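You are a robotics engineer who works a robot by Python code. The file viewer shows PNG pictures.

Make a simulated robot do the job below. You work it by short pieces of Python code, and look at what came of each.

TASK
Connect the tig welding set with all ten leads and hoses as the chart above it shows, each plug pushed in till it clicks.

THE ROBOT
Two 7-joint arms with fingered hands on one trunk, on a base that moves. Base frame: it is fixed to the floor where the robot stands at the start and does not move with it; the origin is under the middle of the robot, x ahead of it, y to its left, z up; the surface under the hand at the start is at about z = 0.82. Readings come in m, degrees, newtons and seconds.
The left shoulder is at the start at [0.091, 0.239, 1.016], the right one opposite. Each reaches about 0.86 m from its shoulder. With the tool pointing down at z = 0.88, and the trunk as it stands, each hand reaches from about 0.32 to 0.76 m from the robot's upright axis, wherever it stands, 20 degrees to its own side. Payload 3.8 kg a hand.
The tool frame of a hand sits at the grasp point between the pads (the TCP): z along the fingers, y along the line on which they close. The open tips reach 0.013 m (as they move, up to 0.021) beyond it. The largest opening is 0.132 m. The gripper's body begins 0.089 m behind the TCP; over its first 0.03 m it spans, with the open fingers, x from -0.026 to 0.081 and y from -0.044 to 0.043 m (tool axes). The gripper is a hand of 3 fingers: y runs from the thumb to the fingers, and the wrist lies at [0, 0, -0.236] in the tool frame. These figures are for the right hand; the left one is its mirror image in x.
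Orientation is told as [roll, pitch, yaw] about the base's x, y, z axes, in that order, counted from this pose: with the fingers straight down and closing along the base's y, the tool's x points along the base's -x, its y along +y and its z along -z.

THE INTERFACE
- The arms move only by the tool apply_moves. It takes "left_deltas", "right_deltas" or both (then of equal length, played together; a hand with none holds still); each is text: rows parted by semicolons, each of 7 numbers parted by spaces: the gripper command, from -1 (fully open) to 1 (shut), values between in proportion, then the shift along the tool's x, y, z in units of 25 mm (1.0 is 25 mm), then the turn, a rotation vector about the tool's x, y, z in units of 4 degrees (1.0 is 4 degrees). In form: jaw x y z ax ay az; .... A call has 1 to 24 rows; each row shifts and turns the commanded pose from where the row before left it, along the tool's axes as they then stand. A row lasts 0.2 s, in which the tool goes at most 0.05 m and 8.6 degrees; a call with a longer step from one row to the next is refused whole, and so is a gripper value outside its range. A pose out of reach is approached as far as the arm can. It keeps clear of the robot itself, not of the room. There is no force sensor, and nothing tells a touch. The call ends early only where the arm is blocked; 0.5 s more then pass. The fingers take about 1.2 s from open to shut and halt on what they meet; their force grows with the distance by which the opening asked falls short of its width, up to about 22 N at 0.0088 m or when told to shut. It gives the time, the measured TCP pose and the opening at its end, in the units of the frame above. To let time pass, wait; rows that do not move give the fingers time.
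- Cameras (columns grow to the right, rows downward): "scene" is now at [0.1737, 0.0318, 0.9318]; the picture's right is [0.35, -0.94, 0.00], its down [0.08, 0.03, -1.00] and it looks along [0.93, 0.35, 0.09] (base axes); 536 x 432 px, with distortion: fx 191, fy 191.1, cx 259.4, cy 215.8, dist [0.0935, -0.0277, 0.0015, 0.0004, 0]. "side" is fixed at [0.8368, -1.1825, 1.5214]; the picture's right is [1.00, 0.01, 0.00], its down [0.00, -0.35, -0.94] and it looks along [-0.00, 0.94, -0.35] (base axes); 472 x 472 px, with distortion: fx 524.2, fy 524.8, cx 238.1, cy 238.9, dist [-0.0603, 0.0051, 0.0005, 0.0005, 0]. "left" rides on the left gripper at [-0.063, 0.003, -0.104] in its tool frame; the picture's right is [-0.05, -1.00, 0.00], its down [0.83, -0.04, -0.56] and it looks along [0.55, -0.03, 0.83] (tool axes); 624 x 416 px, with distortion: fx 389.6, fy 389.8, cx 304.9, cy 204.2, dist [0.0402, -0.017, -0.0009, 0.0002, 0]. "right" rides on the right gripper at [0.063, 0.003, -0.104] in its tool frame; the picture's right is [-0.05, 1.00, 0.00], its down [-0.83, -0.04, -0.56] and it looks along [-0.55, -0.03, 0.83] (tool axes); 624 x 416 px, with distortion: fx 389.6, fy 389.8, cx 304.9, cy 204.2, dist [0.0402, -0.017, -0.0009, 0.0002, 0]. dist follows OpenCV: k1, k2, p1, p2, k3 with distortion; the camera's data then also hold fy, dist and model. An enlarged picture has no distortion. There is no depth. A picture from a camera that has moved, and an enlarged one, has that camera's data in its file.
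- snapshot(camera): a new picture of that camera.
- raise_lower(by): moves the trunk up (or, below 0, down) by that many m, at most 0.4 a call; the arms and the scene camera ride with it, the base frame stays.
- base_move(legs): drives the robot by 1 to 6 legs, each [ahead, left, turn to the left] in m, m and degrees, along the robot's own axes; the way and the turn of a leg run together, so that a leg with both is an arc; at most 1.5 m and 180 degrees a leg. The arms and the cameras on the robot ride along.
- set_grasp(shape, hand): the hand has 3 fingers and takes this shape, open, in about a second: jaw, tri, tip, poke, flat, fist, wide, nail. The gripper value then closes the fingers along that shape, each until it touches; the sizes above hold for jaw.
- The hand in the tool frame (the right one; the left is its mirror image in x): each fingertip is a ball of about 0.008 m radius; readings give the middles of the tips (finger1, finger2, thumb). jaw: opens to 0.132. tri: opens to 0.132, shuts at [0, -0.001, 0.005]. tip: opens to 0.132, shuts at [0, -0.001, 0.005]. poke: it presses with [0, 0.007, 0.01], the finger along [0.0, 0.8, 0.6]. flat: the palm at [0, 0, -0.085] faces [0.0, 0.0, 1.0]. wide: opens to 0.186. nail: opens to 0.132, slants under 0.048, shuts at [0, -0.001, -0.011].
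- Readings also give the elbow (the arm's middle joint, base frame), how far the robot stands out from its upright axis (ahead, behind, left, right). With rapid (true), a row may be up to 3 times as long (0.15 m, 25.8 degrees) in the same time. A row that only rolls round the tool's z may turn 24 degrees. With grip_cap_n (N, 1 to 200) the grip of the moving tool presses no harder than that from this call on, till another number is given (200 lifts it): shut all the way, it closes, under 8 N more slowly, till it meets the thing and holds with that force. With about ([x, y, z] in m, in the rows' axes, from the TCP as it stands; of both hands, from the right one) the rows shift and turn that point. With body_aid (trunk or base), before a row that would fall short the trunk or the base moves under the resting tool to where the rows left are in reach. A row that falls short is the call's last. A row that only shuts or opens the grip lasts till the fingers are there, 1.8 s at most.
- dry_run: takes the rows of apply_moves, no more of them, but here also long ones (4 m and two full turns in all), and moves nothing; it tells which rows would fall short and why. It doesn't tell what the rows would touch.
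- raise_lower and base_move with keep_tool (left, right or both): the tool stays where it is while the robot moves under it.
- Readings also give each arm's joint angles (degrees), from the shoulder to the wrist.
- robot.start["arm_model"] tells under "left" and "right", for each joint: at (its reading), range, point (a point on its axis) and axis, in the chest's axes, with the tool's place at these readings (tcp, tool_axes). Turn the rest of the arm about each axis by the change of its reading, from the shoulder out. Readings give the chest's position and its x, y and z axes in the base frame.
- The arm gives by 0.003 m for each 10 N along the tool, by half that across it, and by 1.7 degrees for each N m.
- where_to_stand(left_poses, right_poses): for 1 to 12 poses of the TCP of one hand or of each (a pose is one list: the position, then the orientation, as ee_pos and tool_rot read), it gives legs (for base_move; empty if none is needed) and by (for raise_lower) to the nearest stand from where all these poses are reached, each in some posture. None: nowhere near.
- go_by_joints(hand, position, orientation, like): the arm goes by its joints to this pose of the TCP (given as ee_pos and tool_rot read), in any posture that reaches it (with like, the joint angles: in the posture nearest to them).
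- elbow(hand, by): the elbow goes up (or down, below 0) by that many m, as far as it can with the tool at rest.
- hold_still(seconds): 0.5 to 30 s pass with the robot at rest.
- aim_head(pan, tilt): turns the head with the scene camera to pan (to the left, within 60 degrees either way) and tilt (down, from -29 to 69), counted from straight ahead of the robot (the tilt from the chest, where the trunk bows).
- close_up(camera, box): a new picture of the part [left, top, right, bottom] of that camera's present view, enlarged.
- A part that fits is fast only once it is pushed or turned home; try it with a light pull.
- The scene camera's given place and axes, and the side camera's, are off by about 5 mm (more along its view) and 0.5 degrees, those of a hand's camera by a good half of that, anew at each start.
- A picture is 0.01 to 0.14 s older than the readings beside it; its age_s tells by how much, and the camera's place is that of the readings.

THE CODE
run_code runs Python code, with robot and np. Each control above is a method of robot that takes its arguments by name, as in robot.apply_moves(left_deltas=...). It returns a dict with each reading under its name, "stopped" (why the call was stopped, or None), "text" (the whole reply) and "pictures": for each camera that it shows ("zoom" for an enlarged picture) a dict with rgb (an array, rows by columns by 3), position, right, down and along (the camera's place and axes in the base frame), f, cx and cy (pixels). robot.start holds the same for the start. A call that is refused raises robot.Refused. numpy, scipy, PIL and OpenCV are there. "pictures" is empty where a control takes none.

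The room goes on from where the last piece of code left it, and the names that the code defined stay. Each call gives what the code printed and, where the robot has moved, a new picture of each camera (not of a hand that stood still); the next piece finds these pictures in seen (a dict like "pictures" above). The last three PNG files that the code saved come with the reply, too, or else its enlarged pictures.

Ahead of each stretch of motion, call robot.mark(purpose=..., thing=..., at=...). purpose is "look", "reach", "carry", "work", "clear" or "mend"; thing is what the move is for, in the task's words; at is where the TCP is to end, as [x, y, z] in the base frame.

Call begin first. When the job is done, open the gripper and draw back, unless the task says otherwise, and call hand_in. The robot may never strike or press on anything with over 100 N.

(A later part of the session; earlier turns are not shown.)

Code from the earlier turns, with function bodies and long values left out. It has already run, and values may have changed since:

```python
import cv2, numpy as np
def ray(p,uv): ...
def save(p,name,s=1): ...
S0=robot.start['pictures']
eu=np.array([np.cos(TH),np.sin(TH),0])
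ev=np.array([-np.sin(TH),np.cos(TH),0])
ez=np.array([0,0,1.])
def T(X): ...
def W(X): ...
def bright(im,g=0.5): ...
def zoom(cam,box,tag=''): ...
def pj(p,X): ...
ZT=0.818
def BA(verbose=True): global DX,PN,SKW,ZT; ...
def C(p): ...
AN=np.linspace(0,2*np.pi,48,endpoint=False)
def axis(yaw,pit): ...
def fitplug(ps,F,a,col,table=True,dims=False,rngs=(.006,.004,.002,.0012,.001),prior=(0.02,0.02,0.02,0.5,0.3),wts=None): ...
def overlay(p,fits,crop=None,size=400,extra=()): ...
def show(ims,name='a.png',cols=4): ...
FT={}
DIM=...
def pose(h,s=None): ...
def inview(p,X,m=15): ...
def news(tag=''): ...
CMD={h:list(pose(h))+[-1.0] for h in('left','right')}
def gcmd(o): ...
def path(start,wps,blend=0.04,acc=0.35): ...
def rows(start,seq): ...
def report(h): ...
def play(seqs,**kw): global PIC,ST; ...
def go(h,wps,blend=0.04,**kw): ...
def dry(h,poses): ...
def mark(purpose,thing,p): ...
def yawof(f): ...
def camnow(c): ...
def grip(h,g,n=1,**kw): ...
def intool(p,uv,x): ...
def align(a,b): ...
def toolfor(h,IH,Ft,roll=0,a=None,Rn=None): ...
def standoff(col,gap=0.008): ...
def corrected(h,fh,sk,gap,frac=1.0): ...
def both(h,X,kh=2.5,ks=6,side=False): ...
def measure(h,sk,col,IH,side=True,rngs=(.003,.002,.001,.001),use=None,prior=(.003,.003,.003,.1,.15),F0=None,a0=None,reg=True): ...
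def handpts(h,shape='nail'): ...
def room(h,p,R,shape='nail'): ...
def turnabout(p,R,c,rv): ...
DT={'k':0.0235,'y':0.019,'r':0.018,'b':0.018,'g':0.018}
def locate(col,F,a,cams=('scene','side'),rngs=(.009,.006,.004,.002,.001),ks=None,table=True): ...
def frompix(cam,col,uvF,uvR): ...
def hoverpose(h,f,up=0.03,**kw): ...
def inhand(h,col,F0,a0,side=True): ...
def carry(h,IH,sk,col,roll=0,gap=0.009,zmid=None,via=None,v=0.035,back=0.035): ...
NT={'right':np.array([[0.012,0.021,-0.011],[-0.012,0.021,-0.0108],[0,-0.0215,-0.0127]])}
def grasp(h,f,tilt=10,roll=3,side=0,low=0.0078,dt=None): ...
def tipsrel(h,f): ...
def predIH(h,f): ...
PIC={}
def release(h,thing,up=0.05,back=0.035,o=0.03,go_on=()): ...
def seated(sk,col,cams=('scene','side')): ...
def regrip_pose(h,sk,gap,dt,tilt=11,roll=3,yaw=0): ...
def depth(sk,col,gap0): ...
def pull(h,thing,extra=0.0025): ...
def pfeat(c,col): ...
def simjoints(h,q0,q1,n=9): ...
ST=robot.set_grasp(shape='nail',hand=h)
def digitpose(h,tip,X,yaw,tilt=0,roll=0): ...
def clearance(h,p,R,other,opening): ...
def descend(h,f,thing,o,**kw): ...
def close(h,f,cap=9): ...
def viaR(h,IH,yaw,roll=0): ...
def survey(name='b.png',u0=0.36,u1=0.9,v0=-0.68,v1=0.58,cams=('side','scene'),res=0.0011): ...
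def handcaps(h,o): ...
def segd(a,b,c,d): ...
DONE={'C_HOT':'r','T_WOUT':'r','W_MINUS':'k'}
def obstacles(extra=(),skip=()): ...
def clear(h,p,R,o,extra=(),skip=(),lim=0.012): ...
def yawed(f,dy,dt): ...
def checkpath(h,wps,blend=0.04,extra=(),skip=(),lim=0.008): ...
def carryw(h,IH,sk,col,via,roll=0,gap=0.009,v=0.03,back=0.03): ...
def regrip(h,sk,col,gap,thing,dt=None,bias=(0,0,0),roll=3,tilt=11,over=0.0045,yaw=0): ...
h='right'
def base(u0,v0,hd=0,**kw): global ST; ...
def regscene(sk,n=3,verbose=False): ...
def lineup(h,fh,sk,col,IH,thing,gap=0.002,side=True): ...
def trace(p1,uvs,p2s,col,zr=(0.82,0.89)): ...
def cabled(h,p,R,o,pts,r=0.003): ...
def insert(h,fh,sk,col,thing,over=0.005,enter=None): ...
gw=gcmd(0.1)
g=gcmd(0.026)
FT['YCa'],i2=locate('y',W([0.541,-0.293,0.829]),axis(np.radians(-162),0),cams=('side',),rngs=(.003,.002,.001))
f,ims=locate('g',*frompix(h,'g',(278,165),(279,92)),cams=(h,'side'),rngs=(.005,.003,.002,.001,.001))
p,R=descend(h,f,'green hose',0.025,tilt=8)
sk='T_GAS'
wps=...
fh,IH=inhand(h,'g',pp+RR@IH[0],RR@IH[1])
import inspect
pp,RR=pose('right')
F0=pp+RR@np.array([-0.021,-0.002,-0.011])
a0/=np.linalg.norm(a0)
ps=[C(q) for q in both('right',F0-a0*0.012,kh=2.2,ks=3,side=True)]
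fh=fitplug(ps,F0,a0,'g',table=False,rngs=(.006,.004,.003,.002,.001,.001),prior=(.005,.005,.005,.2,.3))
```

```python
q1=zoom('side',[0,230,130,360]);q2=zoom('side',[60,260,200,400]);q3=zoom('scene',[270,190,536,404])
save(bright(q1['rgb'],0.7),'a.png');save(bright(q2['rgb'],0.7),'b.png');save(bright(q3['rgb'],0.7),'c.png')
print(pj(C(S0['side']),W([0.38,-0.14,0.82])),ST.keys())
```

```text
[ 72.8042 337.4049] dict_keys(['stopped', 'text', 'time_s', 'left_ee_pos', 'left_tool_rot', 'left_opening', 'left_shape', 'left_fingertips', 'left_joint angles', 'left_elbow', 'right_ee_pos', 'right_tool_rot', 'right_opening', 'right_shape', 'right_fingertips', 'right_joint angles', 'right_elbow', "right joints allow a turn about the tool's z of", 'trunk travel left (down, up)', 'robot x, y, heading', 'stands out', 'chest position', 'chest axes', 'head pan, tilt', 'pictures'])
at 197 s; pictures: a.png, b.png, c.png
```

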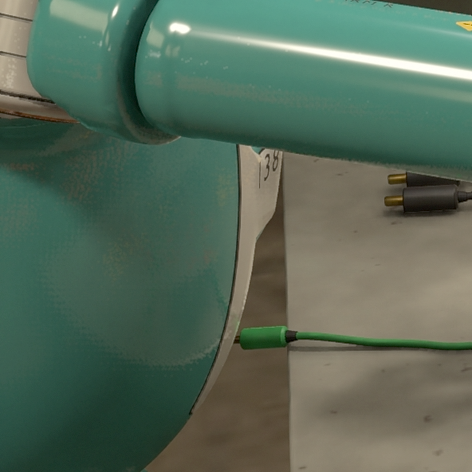

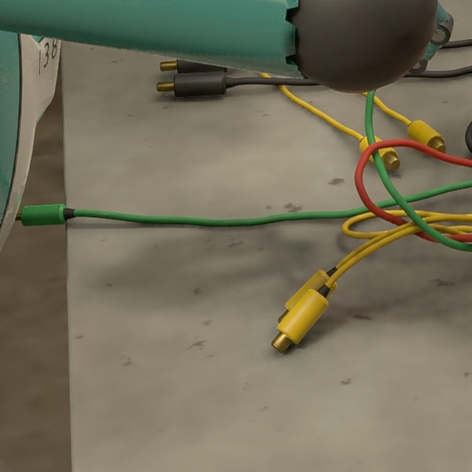

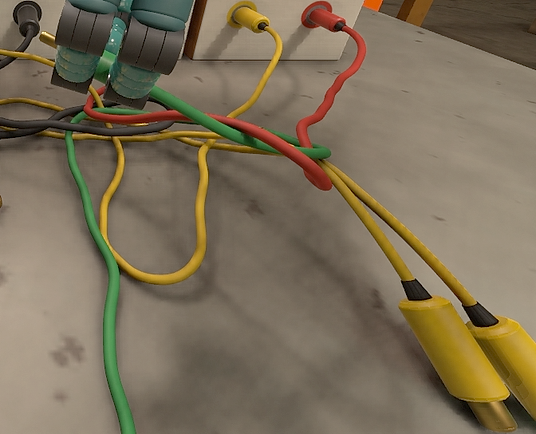

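```python
h='right';sk='T_GAS';col='g'
IH=(RR.T@(fh['F']-pp),RR.T@fh['a'])
for roll in (0,-10,-20):
  for gap in (0.016,0.007,0.004):
    p,R=toolfor(h,IH,SKW[sk]-eu*gap,roll)
    print(roll,gap,T(p),clear(h,p,R,0.012,lim=0.015))
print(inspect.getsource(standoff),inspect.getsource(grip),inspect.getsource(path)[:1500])
print(NT, T(SKW['T_GAS']),T(SKW['W_MINUS']))
```

```text
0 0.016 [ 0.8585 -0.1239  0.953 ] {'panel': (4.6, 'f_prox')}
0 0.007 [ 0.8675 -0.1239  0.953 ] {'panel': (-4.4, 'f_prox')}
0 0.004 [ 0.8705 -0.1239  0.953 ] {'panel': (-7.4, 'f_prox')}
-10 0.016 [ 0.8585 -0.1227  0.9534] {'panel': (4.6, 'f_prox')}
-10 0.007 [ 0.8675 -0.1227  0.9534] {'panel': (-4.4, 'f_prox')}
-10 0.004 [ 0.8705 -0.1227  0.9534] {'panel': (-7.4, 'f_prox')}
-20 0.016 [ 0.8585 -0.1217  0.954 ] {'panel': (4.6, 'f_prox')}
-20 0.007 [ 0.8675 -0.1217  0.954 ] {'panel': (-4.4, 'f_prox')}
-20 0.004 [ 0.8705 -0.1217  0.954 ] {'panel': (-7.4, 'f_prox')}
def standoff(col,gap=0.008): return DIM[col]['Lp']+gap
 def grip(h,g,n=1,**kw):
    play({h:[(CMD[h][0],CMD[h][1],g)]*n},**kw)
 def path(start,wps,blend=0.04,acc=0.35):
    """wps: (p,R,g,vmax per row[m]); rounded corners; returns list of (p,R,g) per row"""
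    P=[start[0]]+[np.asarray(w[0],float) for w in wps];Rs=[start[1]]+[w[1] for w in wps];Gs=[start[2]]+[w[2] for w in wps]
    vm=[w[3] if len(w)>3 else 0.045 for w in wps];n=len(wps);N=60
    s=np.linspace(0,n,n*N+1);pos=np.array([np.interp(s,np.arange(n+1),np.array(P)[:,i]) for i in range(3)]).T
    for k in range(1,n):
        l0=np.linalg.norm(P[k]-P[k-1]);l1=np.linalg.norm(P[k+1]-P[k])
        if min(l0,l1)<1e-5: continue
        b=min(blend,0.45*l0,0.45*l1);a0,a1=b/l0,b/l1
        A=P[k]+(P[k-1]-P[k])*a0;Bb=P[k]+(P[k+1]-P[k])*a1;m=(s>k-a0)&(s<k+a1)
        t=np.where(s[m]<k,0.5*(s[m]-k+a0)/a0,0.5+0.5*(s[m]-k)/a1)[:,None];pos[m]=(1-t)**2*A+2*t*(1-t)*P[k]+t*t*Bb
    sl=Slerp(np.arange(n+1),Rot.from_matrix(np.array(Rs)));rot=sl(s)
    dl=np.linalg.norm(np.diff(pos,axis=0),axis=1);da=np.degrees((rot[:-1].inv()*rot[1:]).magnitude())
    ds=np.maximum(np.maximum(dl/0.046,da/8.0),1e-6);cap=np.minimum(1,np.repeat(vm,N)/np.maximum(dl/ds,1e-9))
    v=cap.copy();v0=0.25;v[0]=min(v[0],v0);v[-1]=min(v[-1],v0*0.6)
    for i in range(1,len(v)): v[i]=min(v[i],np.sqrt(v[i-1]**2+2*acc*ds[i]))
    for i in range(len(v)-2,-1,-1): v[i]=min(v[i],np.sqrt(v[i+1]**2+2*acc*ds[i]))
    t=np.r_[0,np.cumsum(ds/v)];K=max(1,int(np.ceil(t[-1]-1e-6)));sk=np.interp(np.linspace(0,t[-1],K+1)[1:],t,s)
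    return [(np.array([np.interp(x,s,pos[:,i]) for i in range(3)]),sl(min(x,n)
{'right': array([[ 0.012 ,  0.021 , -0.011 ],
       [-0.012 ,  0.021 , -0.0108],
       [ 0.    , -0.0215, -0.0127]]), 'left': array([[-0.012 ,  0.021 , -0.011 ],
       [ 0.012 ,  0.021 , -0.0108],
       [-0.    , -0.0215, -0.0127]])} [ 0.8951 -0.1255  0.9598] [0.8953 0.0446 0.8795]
at 197 s; pictures: none, as the robot has not moved
```

```python
survey('b.png',u0=0.36,u1=0.9,v0=-0.55,v1=0.15,res=0.0009)
```

```text
at 197 s; pictures: b.png
```

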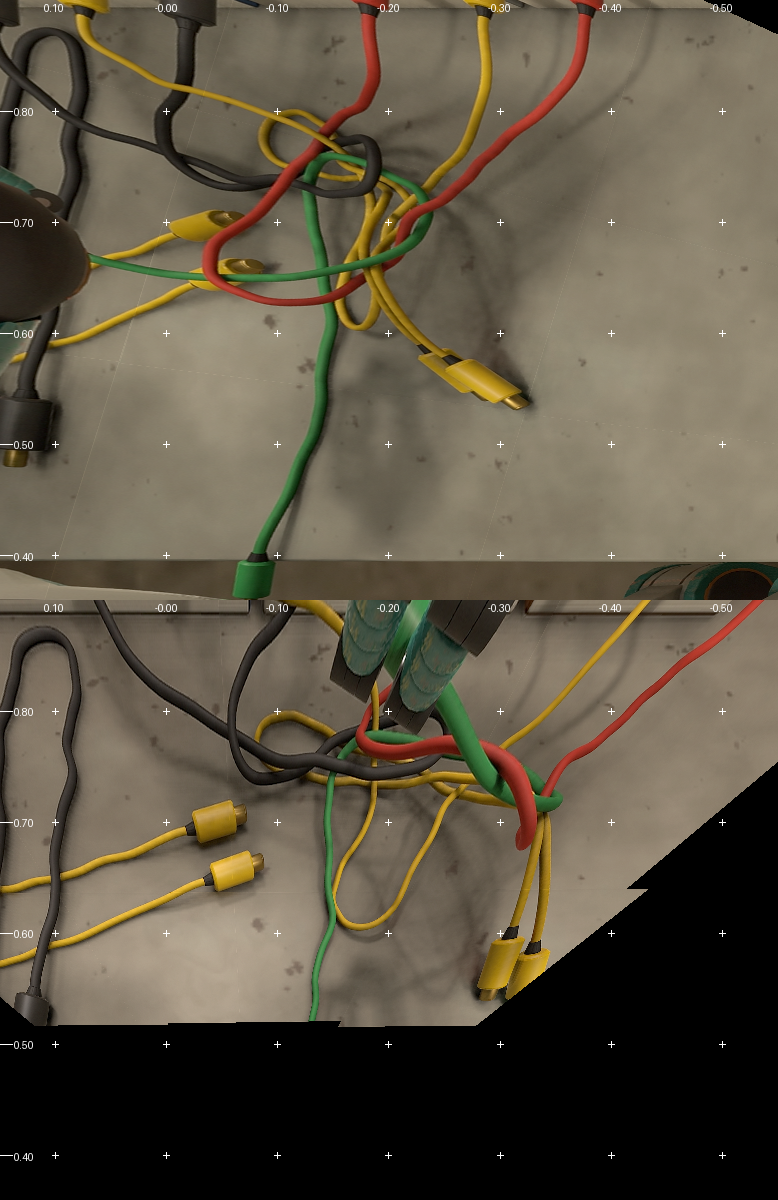

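```python
yaw=75
a=axis(np.radians(yaw),0);ft=dict(F=W([0.597,-0.078,ZT+0.008]),a=a,col='g',d=DIM['g'])
p,R=grasp(h,ft,tilt=9,roll=3)
mark('mend','green gas hose plug (re-seat it in the grip)',p)
go(h,[(p+ez*0.035,R,1.0,0.025),(p+ez*0.009,R,1.0,0.01)],blend=0.02)
go(h,[(p-ez*0.0005,R,1.0,0.003)],grip_cap_n=4)
print(ST['right_fingertips'])
grip(h,1.0,n=1,grip_cap_n=14);print(ST['right_fingertips'])
PIC.clear()
pp,RR=pose(h)
fh,IH=inhand(h,'g',pp+RR@np.array([-0.0205,-0.0015,-0.0095]),a)
```

```text
right at [ 0.5918 -0.0949  0.8278] err mm [ 0.2 -0.   1.6] deg [ 0.  -0.  -0.2] open 0.009 q [75.3, 41.7, -69.9, 120.4, 70.3, -82.7, -72.1] chest z 1.1595 t 198.9
right at [ 0.5908 -0.0949  0.8204] err mm [-0.8 -0.1  3.7] deg [ 0.  -0.3 -0.1] open 0.0107 q [74.7, 41.4, -70.4, 119.9, 69.3, -82.0, -72.5] chest z 1.1595 t 200.3
[[0.0116, 0.0123, -0.0099], [-0.012, 0.0118, -0.0112], [0.0, -0.0154, -0.0129]]
right at [ 0.5918 -0.0936  0.8186] err mm [0.2 1.2 1.9] deg [ 0.  -0.  -0.2] open 0.0103 q [74.6, 41.4, -70.5, 119.8, 69.3, -82.0, -72.5] chest z 1.1595 t 200.9
[[0.012, 0.0118, -0.011], [-0.012, 0.0118, -0.0112], [0.0, -0.0154, -0.0129]]
in tool [-0.0197 -0.0007 -0.0054] [-0.9837  0.0145  0.1793] [75.7 -1.3] [21, 26, 6]
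 tips (back, left, up) mm [[32.0, 12.9, 0.5], [8.4, 12.4, 5.0], [20.9, -14.6, 3.1]]
at 202 s; pictures: scene, right, side, a.png
```

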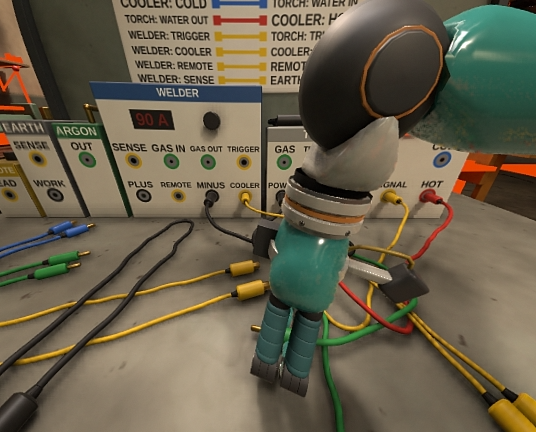

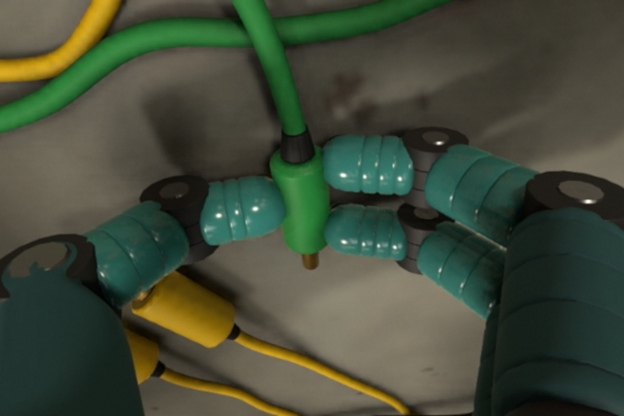

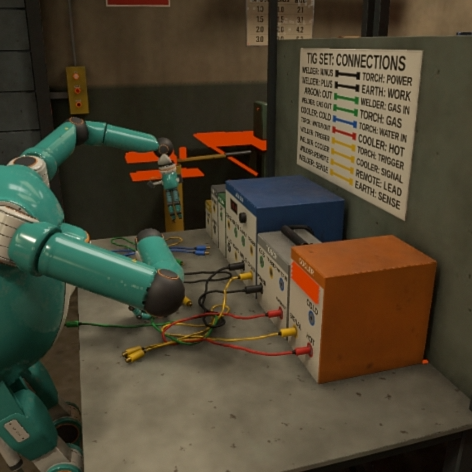

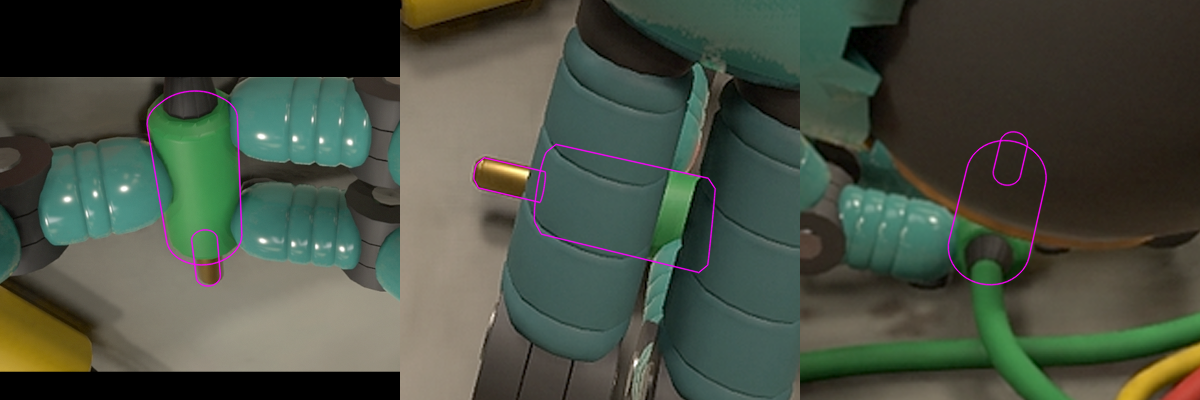

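```python
IH=(np.array([-0.0197,-0.001,-0.0058]),np.array([-0.985,0.0,0.17]));IH=(IH[0],IH[1]/np.linalg.norm(IH[1]))
wps=carryw(h,IH,sk,col,via=[([0.61,-0.095,0.865],72,0),([0.74,-0.105,0.925],30,0)],roll=-3,gap=0.009,v=0.03,back=0.03)
checkpath(h,wps)
mark('carry','green gas hose plug to TORCH GAS',wps[-1][0])
go(h,wps);PIC.clear()
fh,IH,pcs=measure(h,sk,col,IH,rngs=(.005,.003,.002,.001,.001),prior=(.004,.004,.004,.12,.25));tipsrel(h,fh)
```

```text
path clearance {}
right at [ 0.8533 -0.1242  0.9508] err mm [-0.4 -0.2  0. ] deg [-0.2  0.3  0.1] open 0.0091 q [93.5, 33.3, -58.7, 69.9, 74.0, -91.2, -36.1] chest z 1.1579 t 206.0
 right shift [-0.3  0.2 -0.4] n128 r[16.43 11.61]; scene shift [-0.1  0.1 -0.6] n56 r[16.24 11.42]; side shift [-0.1  0.  -0. ] n137 r[15.94 11.76];
tip-socket [-9.3 -0.1  3.2] face [-23.1  -0.3   0.7] yaw,pitch [ 0.5 10.3] [30, 20, 34] sd [0.3 0.2 0.2] [0.4 0.5]
in tool [-0.0202 -0.0012 -0.0065] [-0.9998  0.0155 -0.0127] was [-0.0197 -0.001  -0.0058] [-0.9854  0.      0.1701]
 tips (back, left, up) mm [[32.2, 12.7, 5.5], [7.9, 12.9, 5.4], [20.6, -13.8, 4.8]]
at 208 s; pictures: scene, right, side, a.png
```

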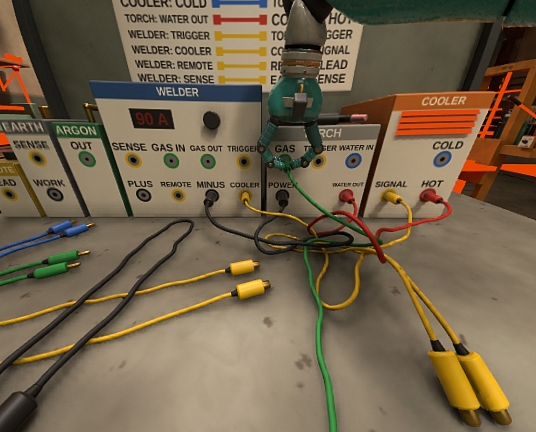

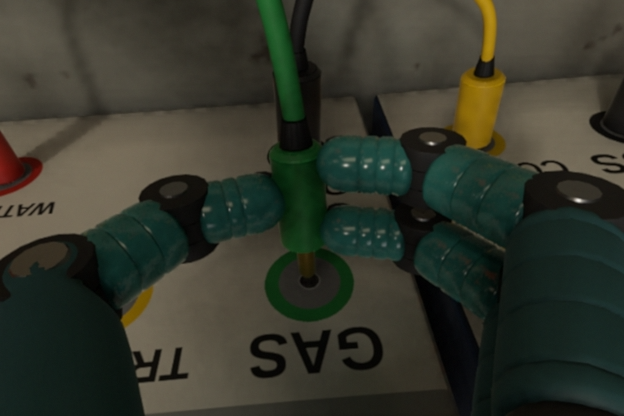

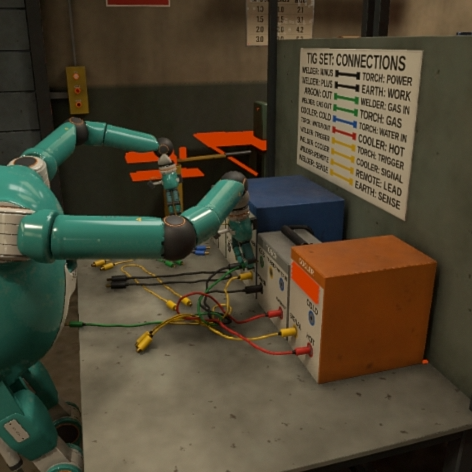

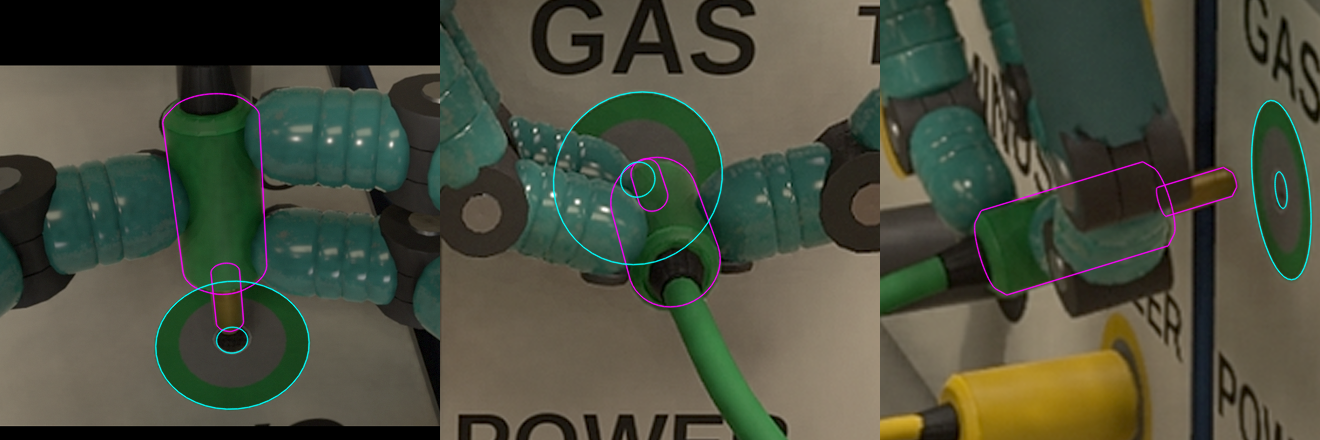

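```python
thing='green gas hose plug in TORCH GAS'
p2,R2=corrected(h,fh,sk,0.0025,frac=0.8);Lp=DIM[col]['Lp'];home=p2+eu*(0.0025+Lp)
print(clear(h,home,R2,0.010))
mark('work',thing,home)
go(h,[(p2,R2,1.0,0.004),(p2+eu*(0.0025+0.007),R2,1.0,0.003)],blend=0.0005)
e=T(pose(h)[0]-CMD[h][0])[0];print(e)
f,ims=depth(sk,col,0.007);show(ims)
```

```text
{'panel': (-2.6, 'f_prox')}
right at [ 0.866  -0.1222  0.9532] err mm [-2.6  1.4  0.9] deg [-0.1 -0.1 -0. ] open 0.0083 q [97.6, 26.3, -58.2, 50.4, 78.4, -94.9, -46.4] chest z 1.158 t 210.3
-0.0025874719472437444
T_GAS face [-10.1   0.   -0.1] [-1.4  3.1] [13, 17, 18]
 tips (back, left, up) mm [[31.1, 13.1, 5.9], [8.1, 13.8, 5.8], [19.3, -12.8, 5.5]]
at 210 s; pictures: scene, right, side, a.png
```

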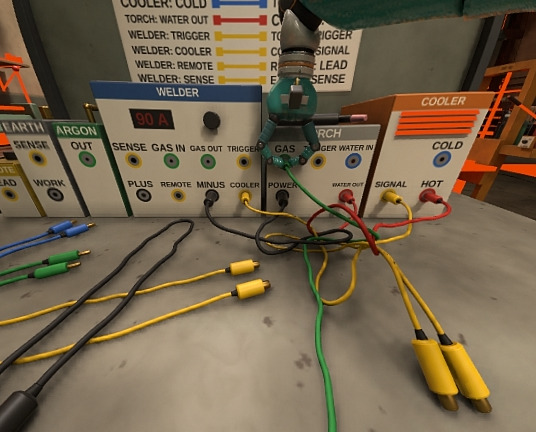

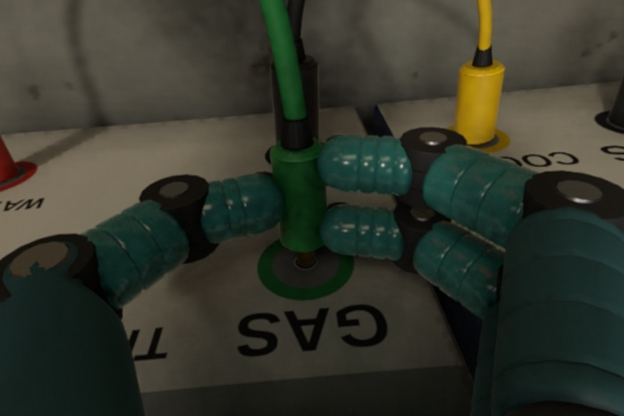

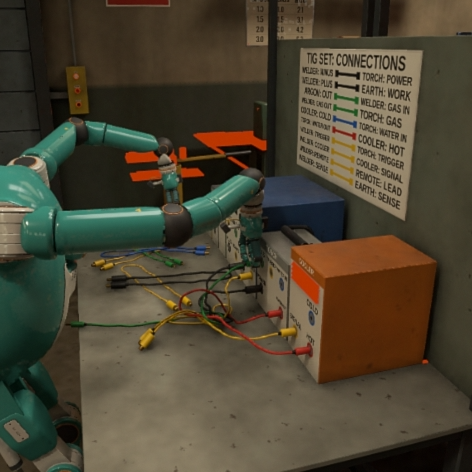

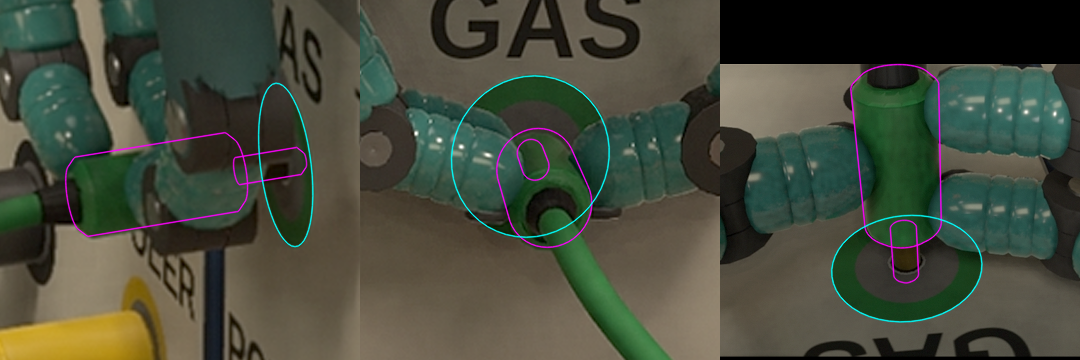

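```python
pp,RR=pose(h)
fh,IH,pcs=measure(h,sk,col,IH,F0=SKW[sk]-eu*0.0098-ez*0.0008,a0=axis(0,np.radians(6)),rngs=(.002,.0015,.001,.001),prior=(.003,.001,.002,.1,.15));tipsrel(h,fh)
ex=[SKW[sk]+r*(np.cos(AN)[:,None]*ev+np.sin(AN)[:,None]*ez) for r in(0.0165,DIM[col]['rp']+0.0006)]
show([overlay(q,[fh],size=520,crop=0.03,extra=ex) for q in pcs]+[overlay(q,[dict(fh,F=fh['F'])],size=520,crop=0.03)*0+overlay(q,[fh],size=520,crop=0.03) for q in []],cols=3)
```

```text
right shift [ 0.5 -0.   0.5] n98 r[16.43 11.55]; scene shift [-0.   0.  -0.1] n50 r[16.45 11.58]; side shift [-0.1  0.1  0. ] n82 r[16.04 11.66];
tip-socket [ 5.3 -0.  -1.4] face [-8.7  0.2 -1.6] yaw,pitch [-0.8  1. ] [20, 33, 17] sd [0.3 0.2 0.2] [0.5 0.6]
in tool [-0.0206 -0.0026 -0.0045] [-0.9999  0.0018  0.0126] was [-0.0202 -0.0012 -0.0065] [-0.9998  0.0155 -0.0127]
 tips (back, left, up) mm [[32.6, 13.3, 6.3], [9.6, 13.7, 7.1], [21.0, -12.7, 6.3]]
at 210 s; pictures: a.png
```

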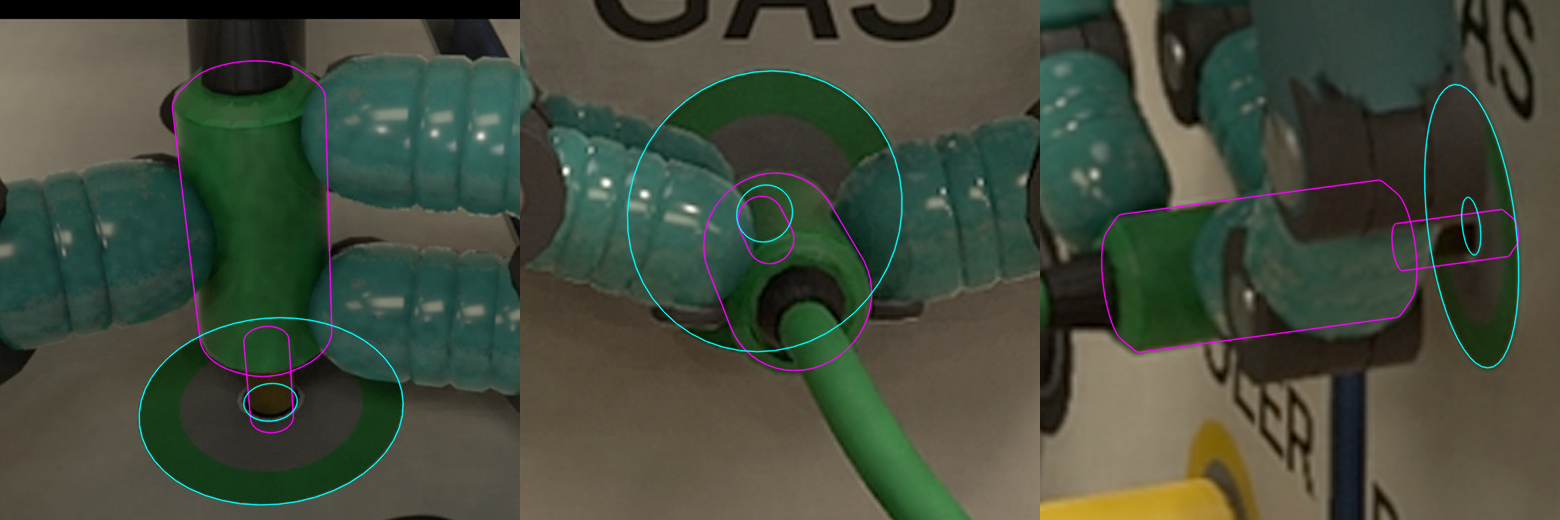

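```python
pc,Rc=CMD[h][:2]
c=SKW[sk]-eu*0.018+ez*0.002
p3,R3=turnabout(pc+ez*0.0015-eu*0.001,Rc,c,-ev*4)
print('tilt',np.degrees(np.arcsin(R3[:,2]@eu)))
mark('work',thing,p3+eu*0.007)
go(h,[(p3,R3,1.0,0.002),(p3+eu*0.006,R3,1.0,0.002)],blend=0.0005)
f,ims=depth(sk,col,0.005);show(ims)
```

```text
tilt 5.603986674010275
right at [ 0.8701 -0.1236  0.9531] err mm [-4.1  0.1 -0.1] deg [-0.2  0.1  0.1] open 0.0083 q [96.5, 28.3, -58.3, 55.7, 76.3, -92.8, -43.7] chest z 1.158 t 211.7
T_GAS face [-6.7  0.  -0.1] [-0.1  2.9] [15, 17, 23]
 tips (back, left, up) mm [[31.1, 12.8, 5.8], [7.6, 12.7, 5.2], [19.6, -13.7, 5.3]]
at 212 s; pictures: scene, right, side, a.png
```

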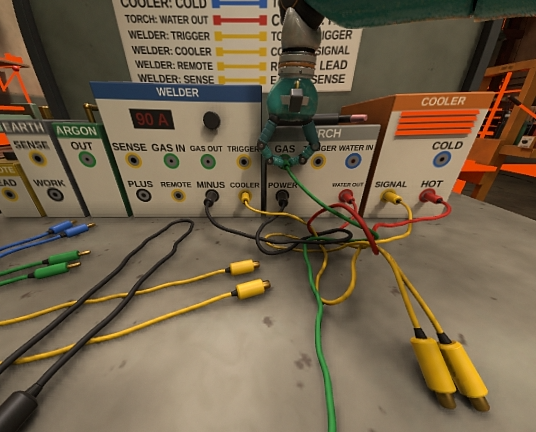

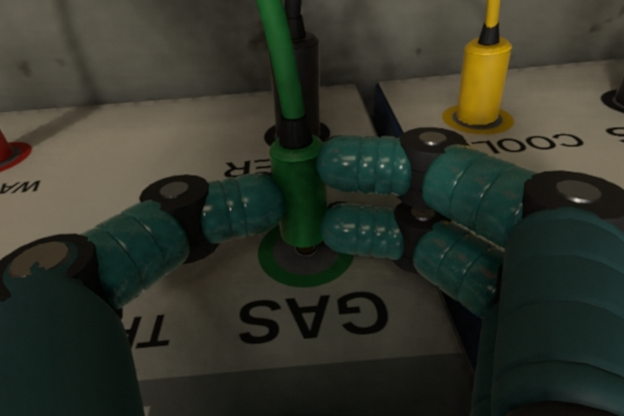

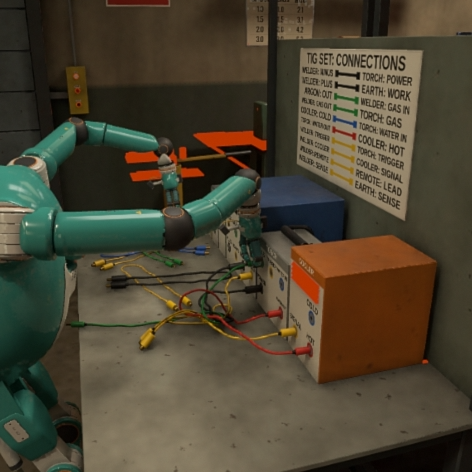

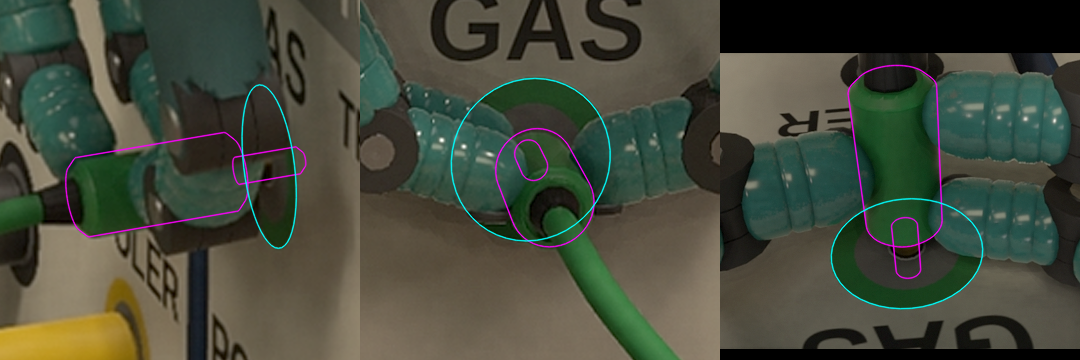

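```python
p,R=regrip_pose(h,sk,0.006,DT[col]+0.0008,tilt=10,roll=3);print(T(p),clear(h,p+eu*0.006,R,0.014))
regrip(h,sk,col,0.006,thing,dt=DT[col]+0.0008,bias=(0,0,-0.0003),tilt=10,over=0.0055)
f,ims=depth(sk,col,0.001);show(ims)
```

```text
[ 0.8709 -0.1247  0.9482] {'panel': (-0.2, 'f_mid')}
right at [ 0.8706 -0.1248  0.9497] err mm [-0.2 -0.2  1.8] deg [-0.2  0.1 -0.1] open 0.0273 q [94.4, 31.2, -58.6, 63.7, 73.3, -90.1, -39.8] chest z 1.1583 t 213.7
right at [ 0.8707 -0.1244  0.9497] err mm [-0.2  0.3  1.8] deg [-0.2  0.1 -0.1] open 0.0096 q [94.4, 31.1, -58.6, 63.7, 73.2, -90.1, -39.8] chest z 1.1583 t 215.4
right at [ 0.8742 -0.1234  0.9499] err mm [-8.2  1.3  2. ] deg [-0.2  0.2  0.1] open 0.0101 q [94.9, 30.1, -58.7, 60.9, 73.4, -89.9, -41.5] chest z 1.1591 t 216.5
T_GAS face [-4.8 -0.  -0.1] [1.5 3.9] [14, 14, 16]
 tips (back, left, up) mm [[29.0, 14.2, 2.3], [5.4, 13.5, 3.5], [18.5, -12.9, 4.0]]
at 216 s; pictures: scene, right, side, a.png
```

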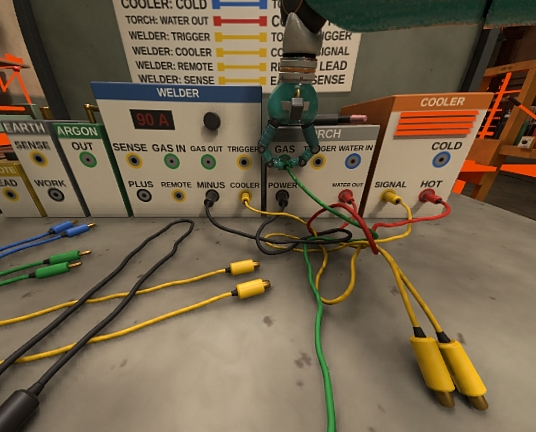

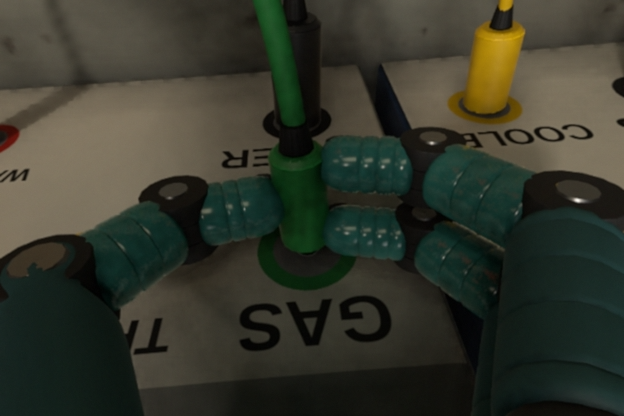

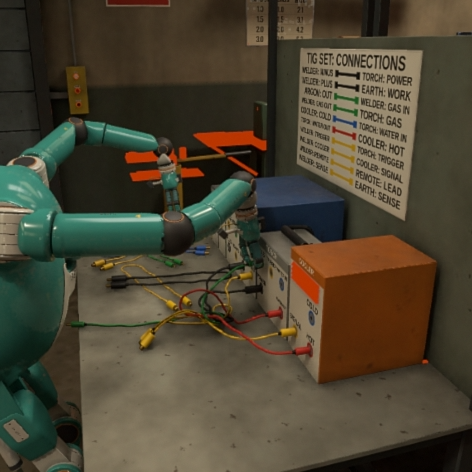

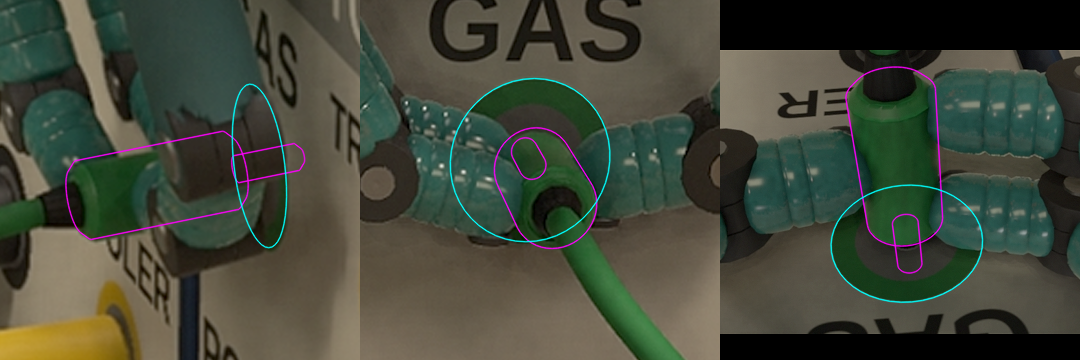

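```python
regrip(h,sk,col,0.0045,thing,dt=0.022,bias=(0,-0.0003,-0.0024),tilt=10,over=0.006)
f,ims=depth(sk,col,0.001);show(ims)
```

```text
right at [ 0.87   -0.1237  0.9453] err mm [-0.7  1.3 -0.5] deg [-0.2  0.1 -0.1] open 0.0264 q [94.0, 31.1, -58.5, 64.1, 72.9, -90.0, -39.5] chest z 1.1584 t 218.3
right at [ 0.8699 -0.1239  0.945 ] err mm [-0.8  1.1 -0.8] deg [-0.2  0.1  0.1] open 0.0106 q [94.0, 31.1, -58.5, 64.2, 72.9, -90.0, -39.5] chest z 1.1584 t 220.0
right at [ 0.8763 -0.1245  0.9467] err mm [-4.9  0.5  0.9] deg [-0.2  0.2  0.1] open 0.0099 q [94.5, 30.0, -58.6, 61.2, 72.9, -89.7, -41.3] chest z 1.1587 t 221.1
T_GAS face [ 0.1 -0.  -0.1] [1.3 2. ] [12, 25, 33]
 tips (back, left, up) mm [[32.8, 11.9, -1.7], [8.7, 12.6, -0.4], [21.5, -13.7, -0.2]]
at 221 s; pictures: scene, right, side, a.png
```

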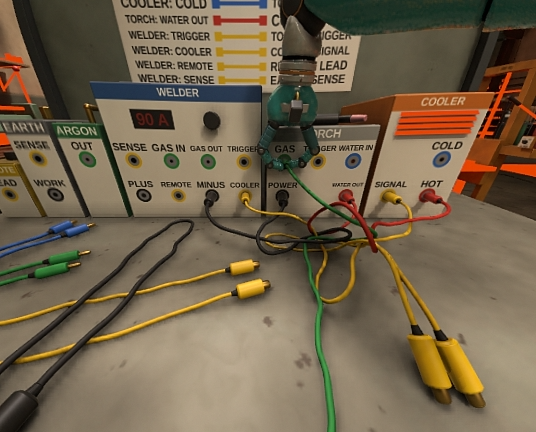

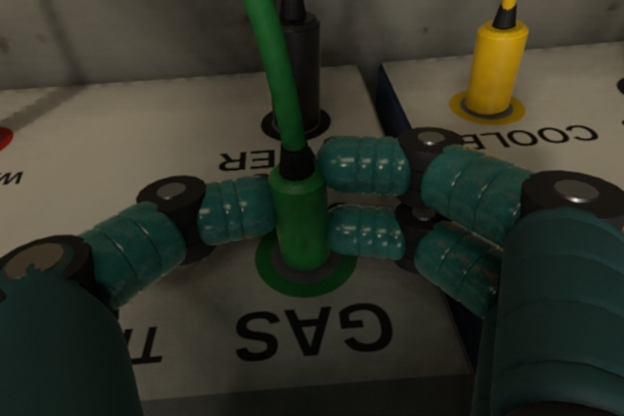

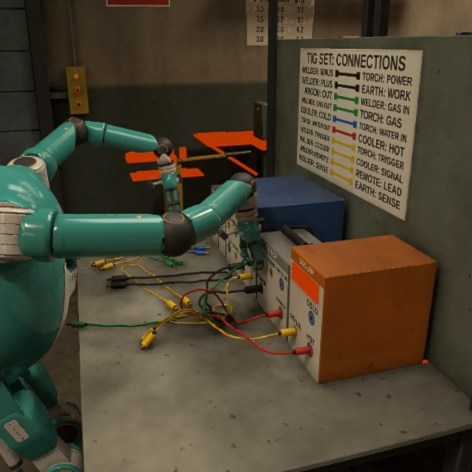

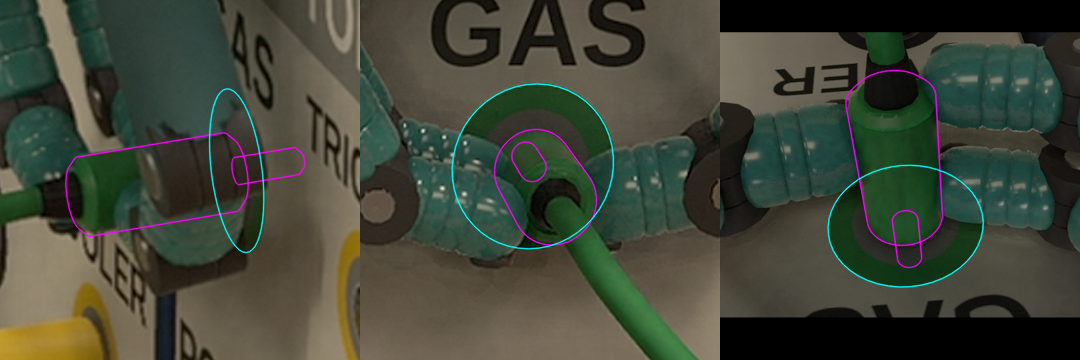

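```python
pull(h,thing)
f,ims=depth(sk,col,0.001)
q=zoom('scene',[370,300,536,432]);q2=zoom('side',[115,305,195,385])
show(ims);save(bright(q['rgb'],0.8),'b.png');save(bright(q2['rgb'],0.8),'c.png')
```

```text
right at [ 0.8749 -0.1247  0.9453] err mm [ 2.1  0.2 -0.5] deg [-0.1 -0.  -0.1] open 0.0095 q [94.8, 31.1, -60.0, 62.9, 74.0, -88.9, -40.0] chest z 1.1593 t 222.0
T_GAS face [-0.  -0.  -0.1] [1.8 2.1] [11, 24, 34]
 tips (back, left, up) mm [[34.1, 12.0, -3.1], [10.0, 12.4, -1.7], [23.1, -13.7, -1.5]]
at 222 s; pictures: scene, side, a.png, b.png, c.png
```

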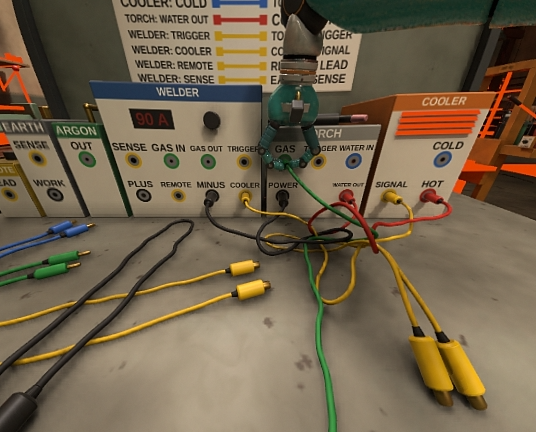

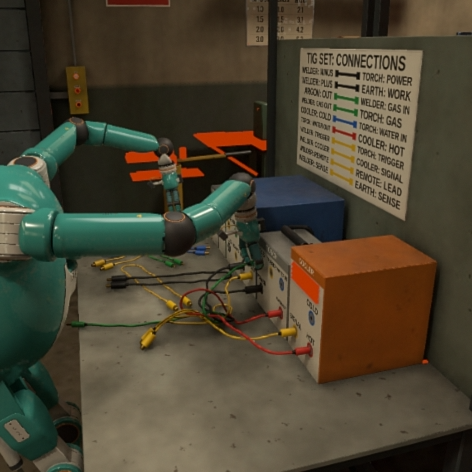

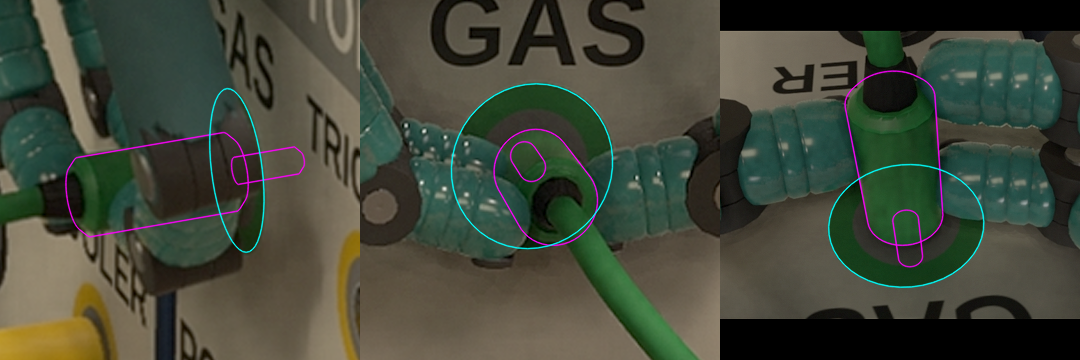

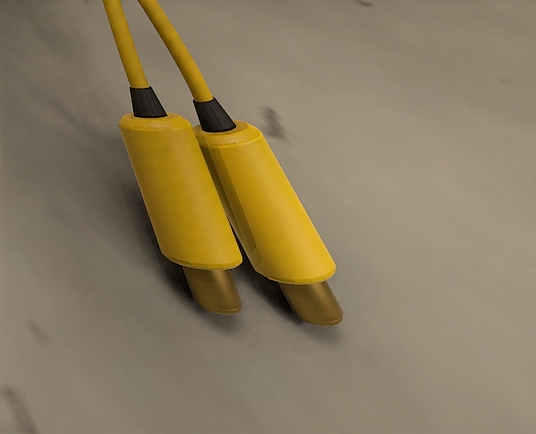

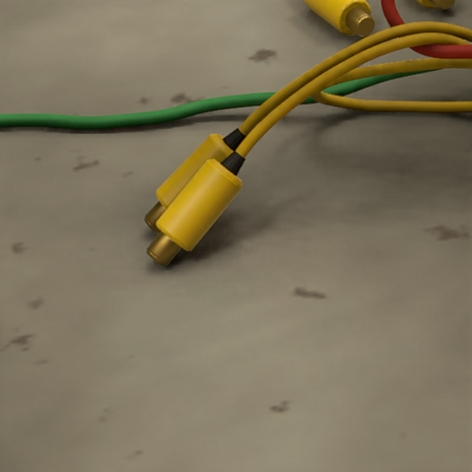

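```python
DONE[sk]=col
qa,qb=C(q),C(q2)
def tri2(a,uva,b,uvb):
    o1,v1=ray(a,uva);o2,v2=ray(b,uvb);A=np.array([v1,-v2]).T;t=np.linalg.lstsq(A,o2-o1,rcond=None)[0]
    P1,P2=o1+t[0]*v1,o2+t[1]*v2;return (P1+P2)/2,np.linalg.norm(P1-P2)
res={}
for n,(ta,tb,ra,rb) in dict(YCa=((218,306),(152,220),(145,92),(240,132)),YCb=((320,317),(157,256),(208,102),(241,155))).items():
    Tp,e1=tri2(qa,ta,qb,tb);Rp,e2=tri2(qa,ra,qb,rb);a=(Tp-Rp)/np.linalg.norm(Tp-Rp)
    f=fitplug([qa,qb],Tp-a*DIM['y']['Lp'],a,'y',table=False,rngs=(.003,.002,.001,.001),prior=(.003,.003,.003,.1,.15))
    print(n,T(Tp),T(Rp),e1,e2,'face',T(f['F']),np.degrees(f['x'][3:5]),f['n']);FT[n]=f
show([overlay(x,[FT['YCa'],FT['YCb']],size=500) for x in (qa,qb)])
q3=zoom('scene',[240,190,420,335]);q4=zoom('side',[150,270,260,380])
save(bright(cv2.resize(q3['rgb'],None,fx=1.6,fy=1.6,interpolation=cv2.INTER_CUBIC),0.7),'b.png');save(bright(cv2.resize(q4['rgb'],None,fx=1.6,fy=1.6,interpolation=cv2.INTER_CUBIC),0.7),'c.png')
```

```text
YCa [ 0.5433 -0.223   0.825 ] [ 0.5834 -0.2194  0.8588] 0.0008441396940058417 0.0007659159122565524 face [ 0.5512 -0.2236  0.8298] [-172.8034  -40.0835] [98, 47]
YCb [ 0.5418 -0.2502  0.8238] [ 0.5809 -0.2374  0.858 ] 0.0013115790152006552 0.0011485771691827273 face [ 0.5487 -0.2478  0.8299] [-159.714   -39.6833] [80, 56]
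at 222 s; pictures: a.png, b.png, c.png
```

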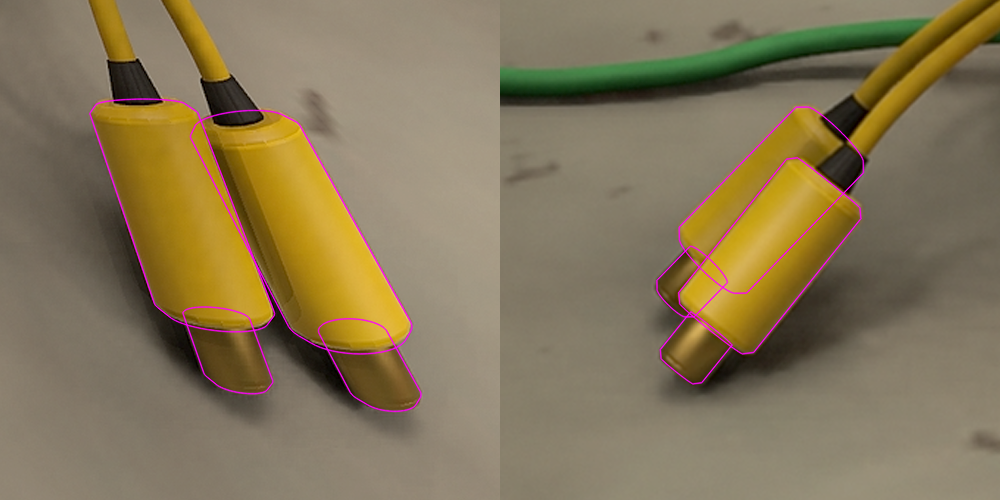

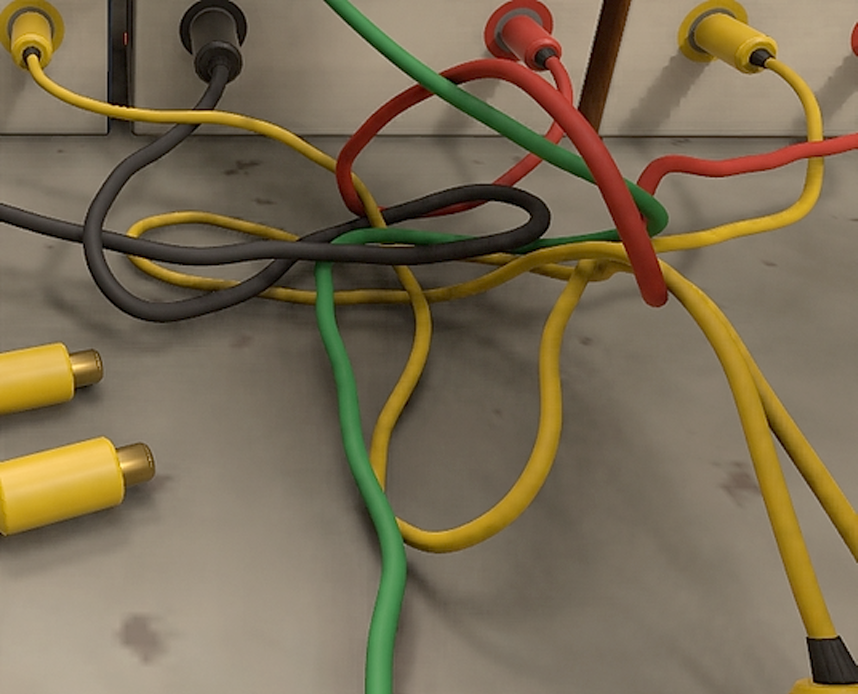

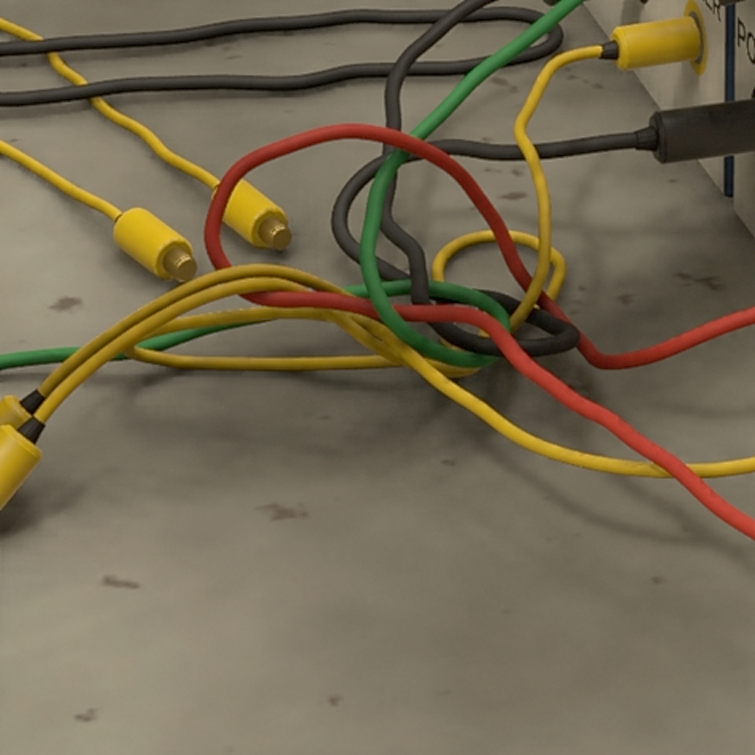

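```python
print([ (j['range']) for j in robot.start['arm_model']['right']['joints']] if 'joints' in robot.start['arm_model']['right'] else robot.start['arm_model']['right'])
print(T(np.array(ST['chest position'])),ST['chest axes'],ST['trunk travel left (down, up)'],ST['stands out'],ST['left_joint angles'])
```

```text
{'at': [128.82, 35.01, -54.44, 93.04, 102.73, -112.32, 1.01], 'range': [[-66.0, 170.0], [-23.0, 147.0], [-147.0, 147.0], [2.0, 144.0], [-164.0, 164.0], [-115.0, 115.0], [-172.0, 172.0]], 'point': [[0.02, -0.1739, 0.0], [0.0359, -0.2331, 0.0317], [0.1076, -0.2443, 0.0956], [0.27, -0.2433, 0.2551], [0.2717, -0.1572, 0.3054], [0.2293, 0.0299, 0.3697], [0.2576, 0.03, 0.3226]], 'axis': [[0.0, -0.9553, 0.2955], [0.6269, -0.2302, -0.7443], [0.7418, -0.116, 0.6606], [-0.6486, -0.3745, 0.6626], [-0.2096, 0.9248, 0.3176], [0.8566, 0.0171, 0.5157], [0.5157, 0.0004, -0.8568]], 'slides': [False, False, False, False, False, False, False], 'tcp': [0.3512, 0.03, 0.1672], 'tool_axes': [[-0.8568, 0.0005, -0.5157], [0.0003, 1.0, 0.0006], [0.5157, 0.0004, -0.8568]]}
[ 0.2543 -0.0711  1.1593] [[0.9254, 0.2879, -0.2464], [-0.2971, 0.9548, -0.0001], [0.2352, 0.0733, 0.9692]] [-0.454, 0.028] [0.647, 0.28, 0.591, 0.349] [104.7, 91.3, -104.1, 81.3, 111.0, -64.5, -99.0]
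at 222 s; pictures: none, as the robot has not moved
```

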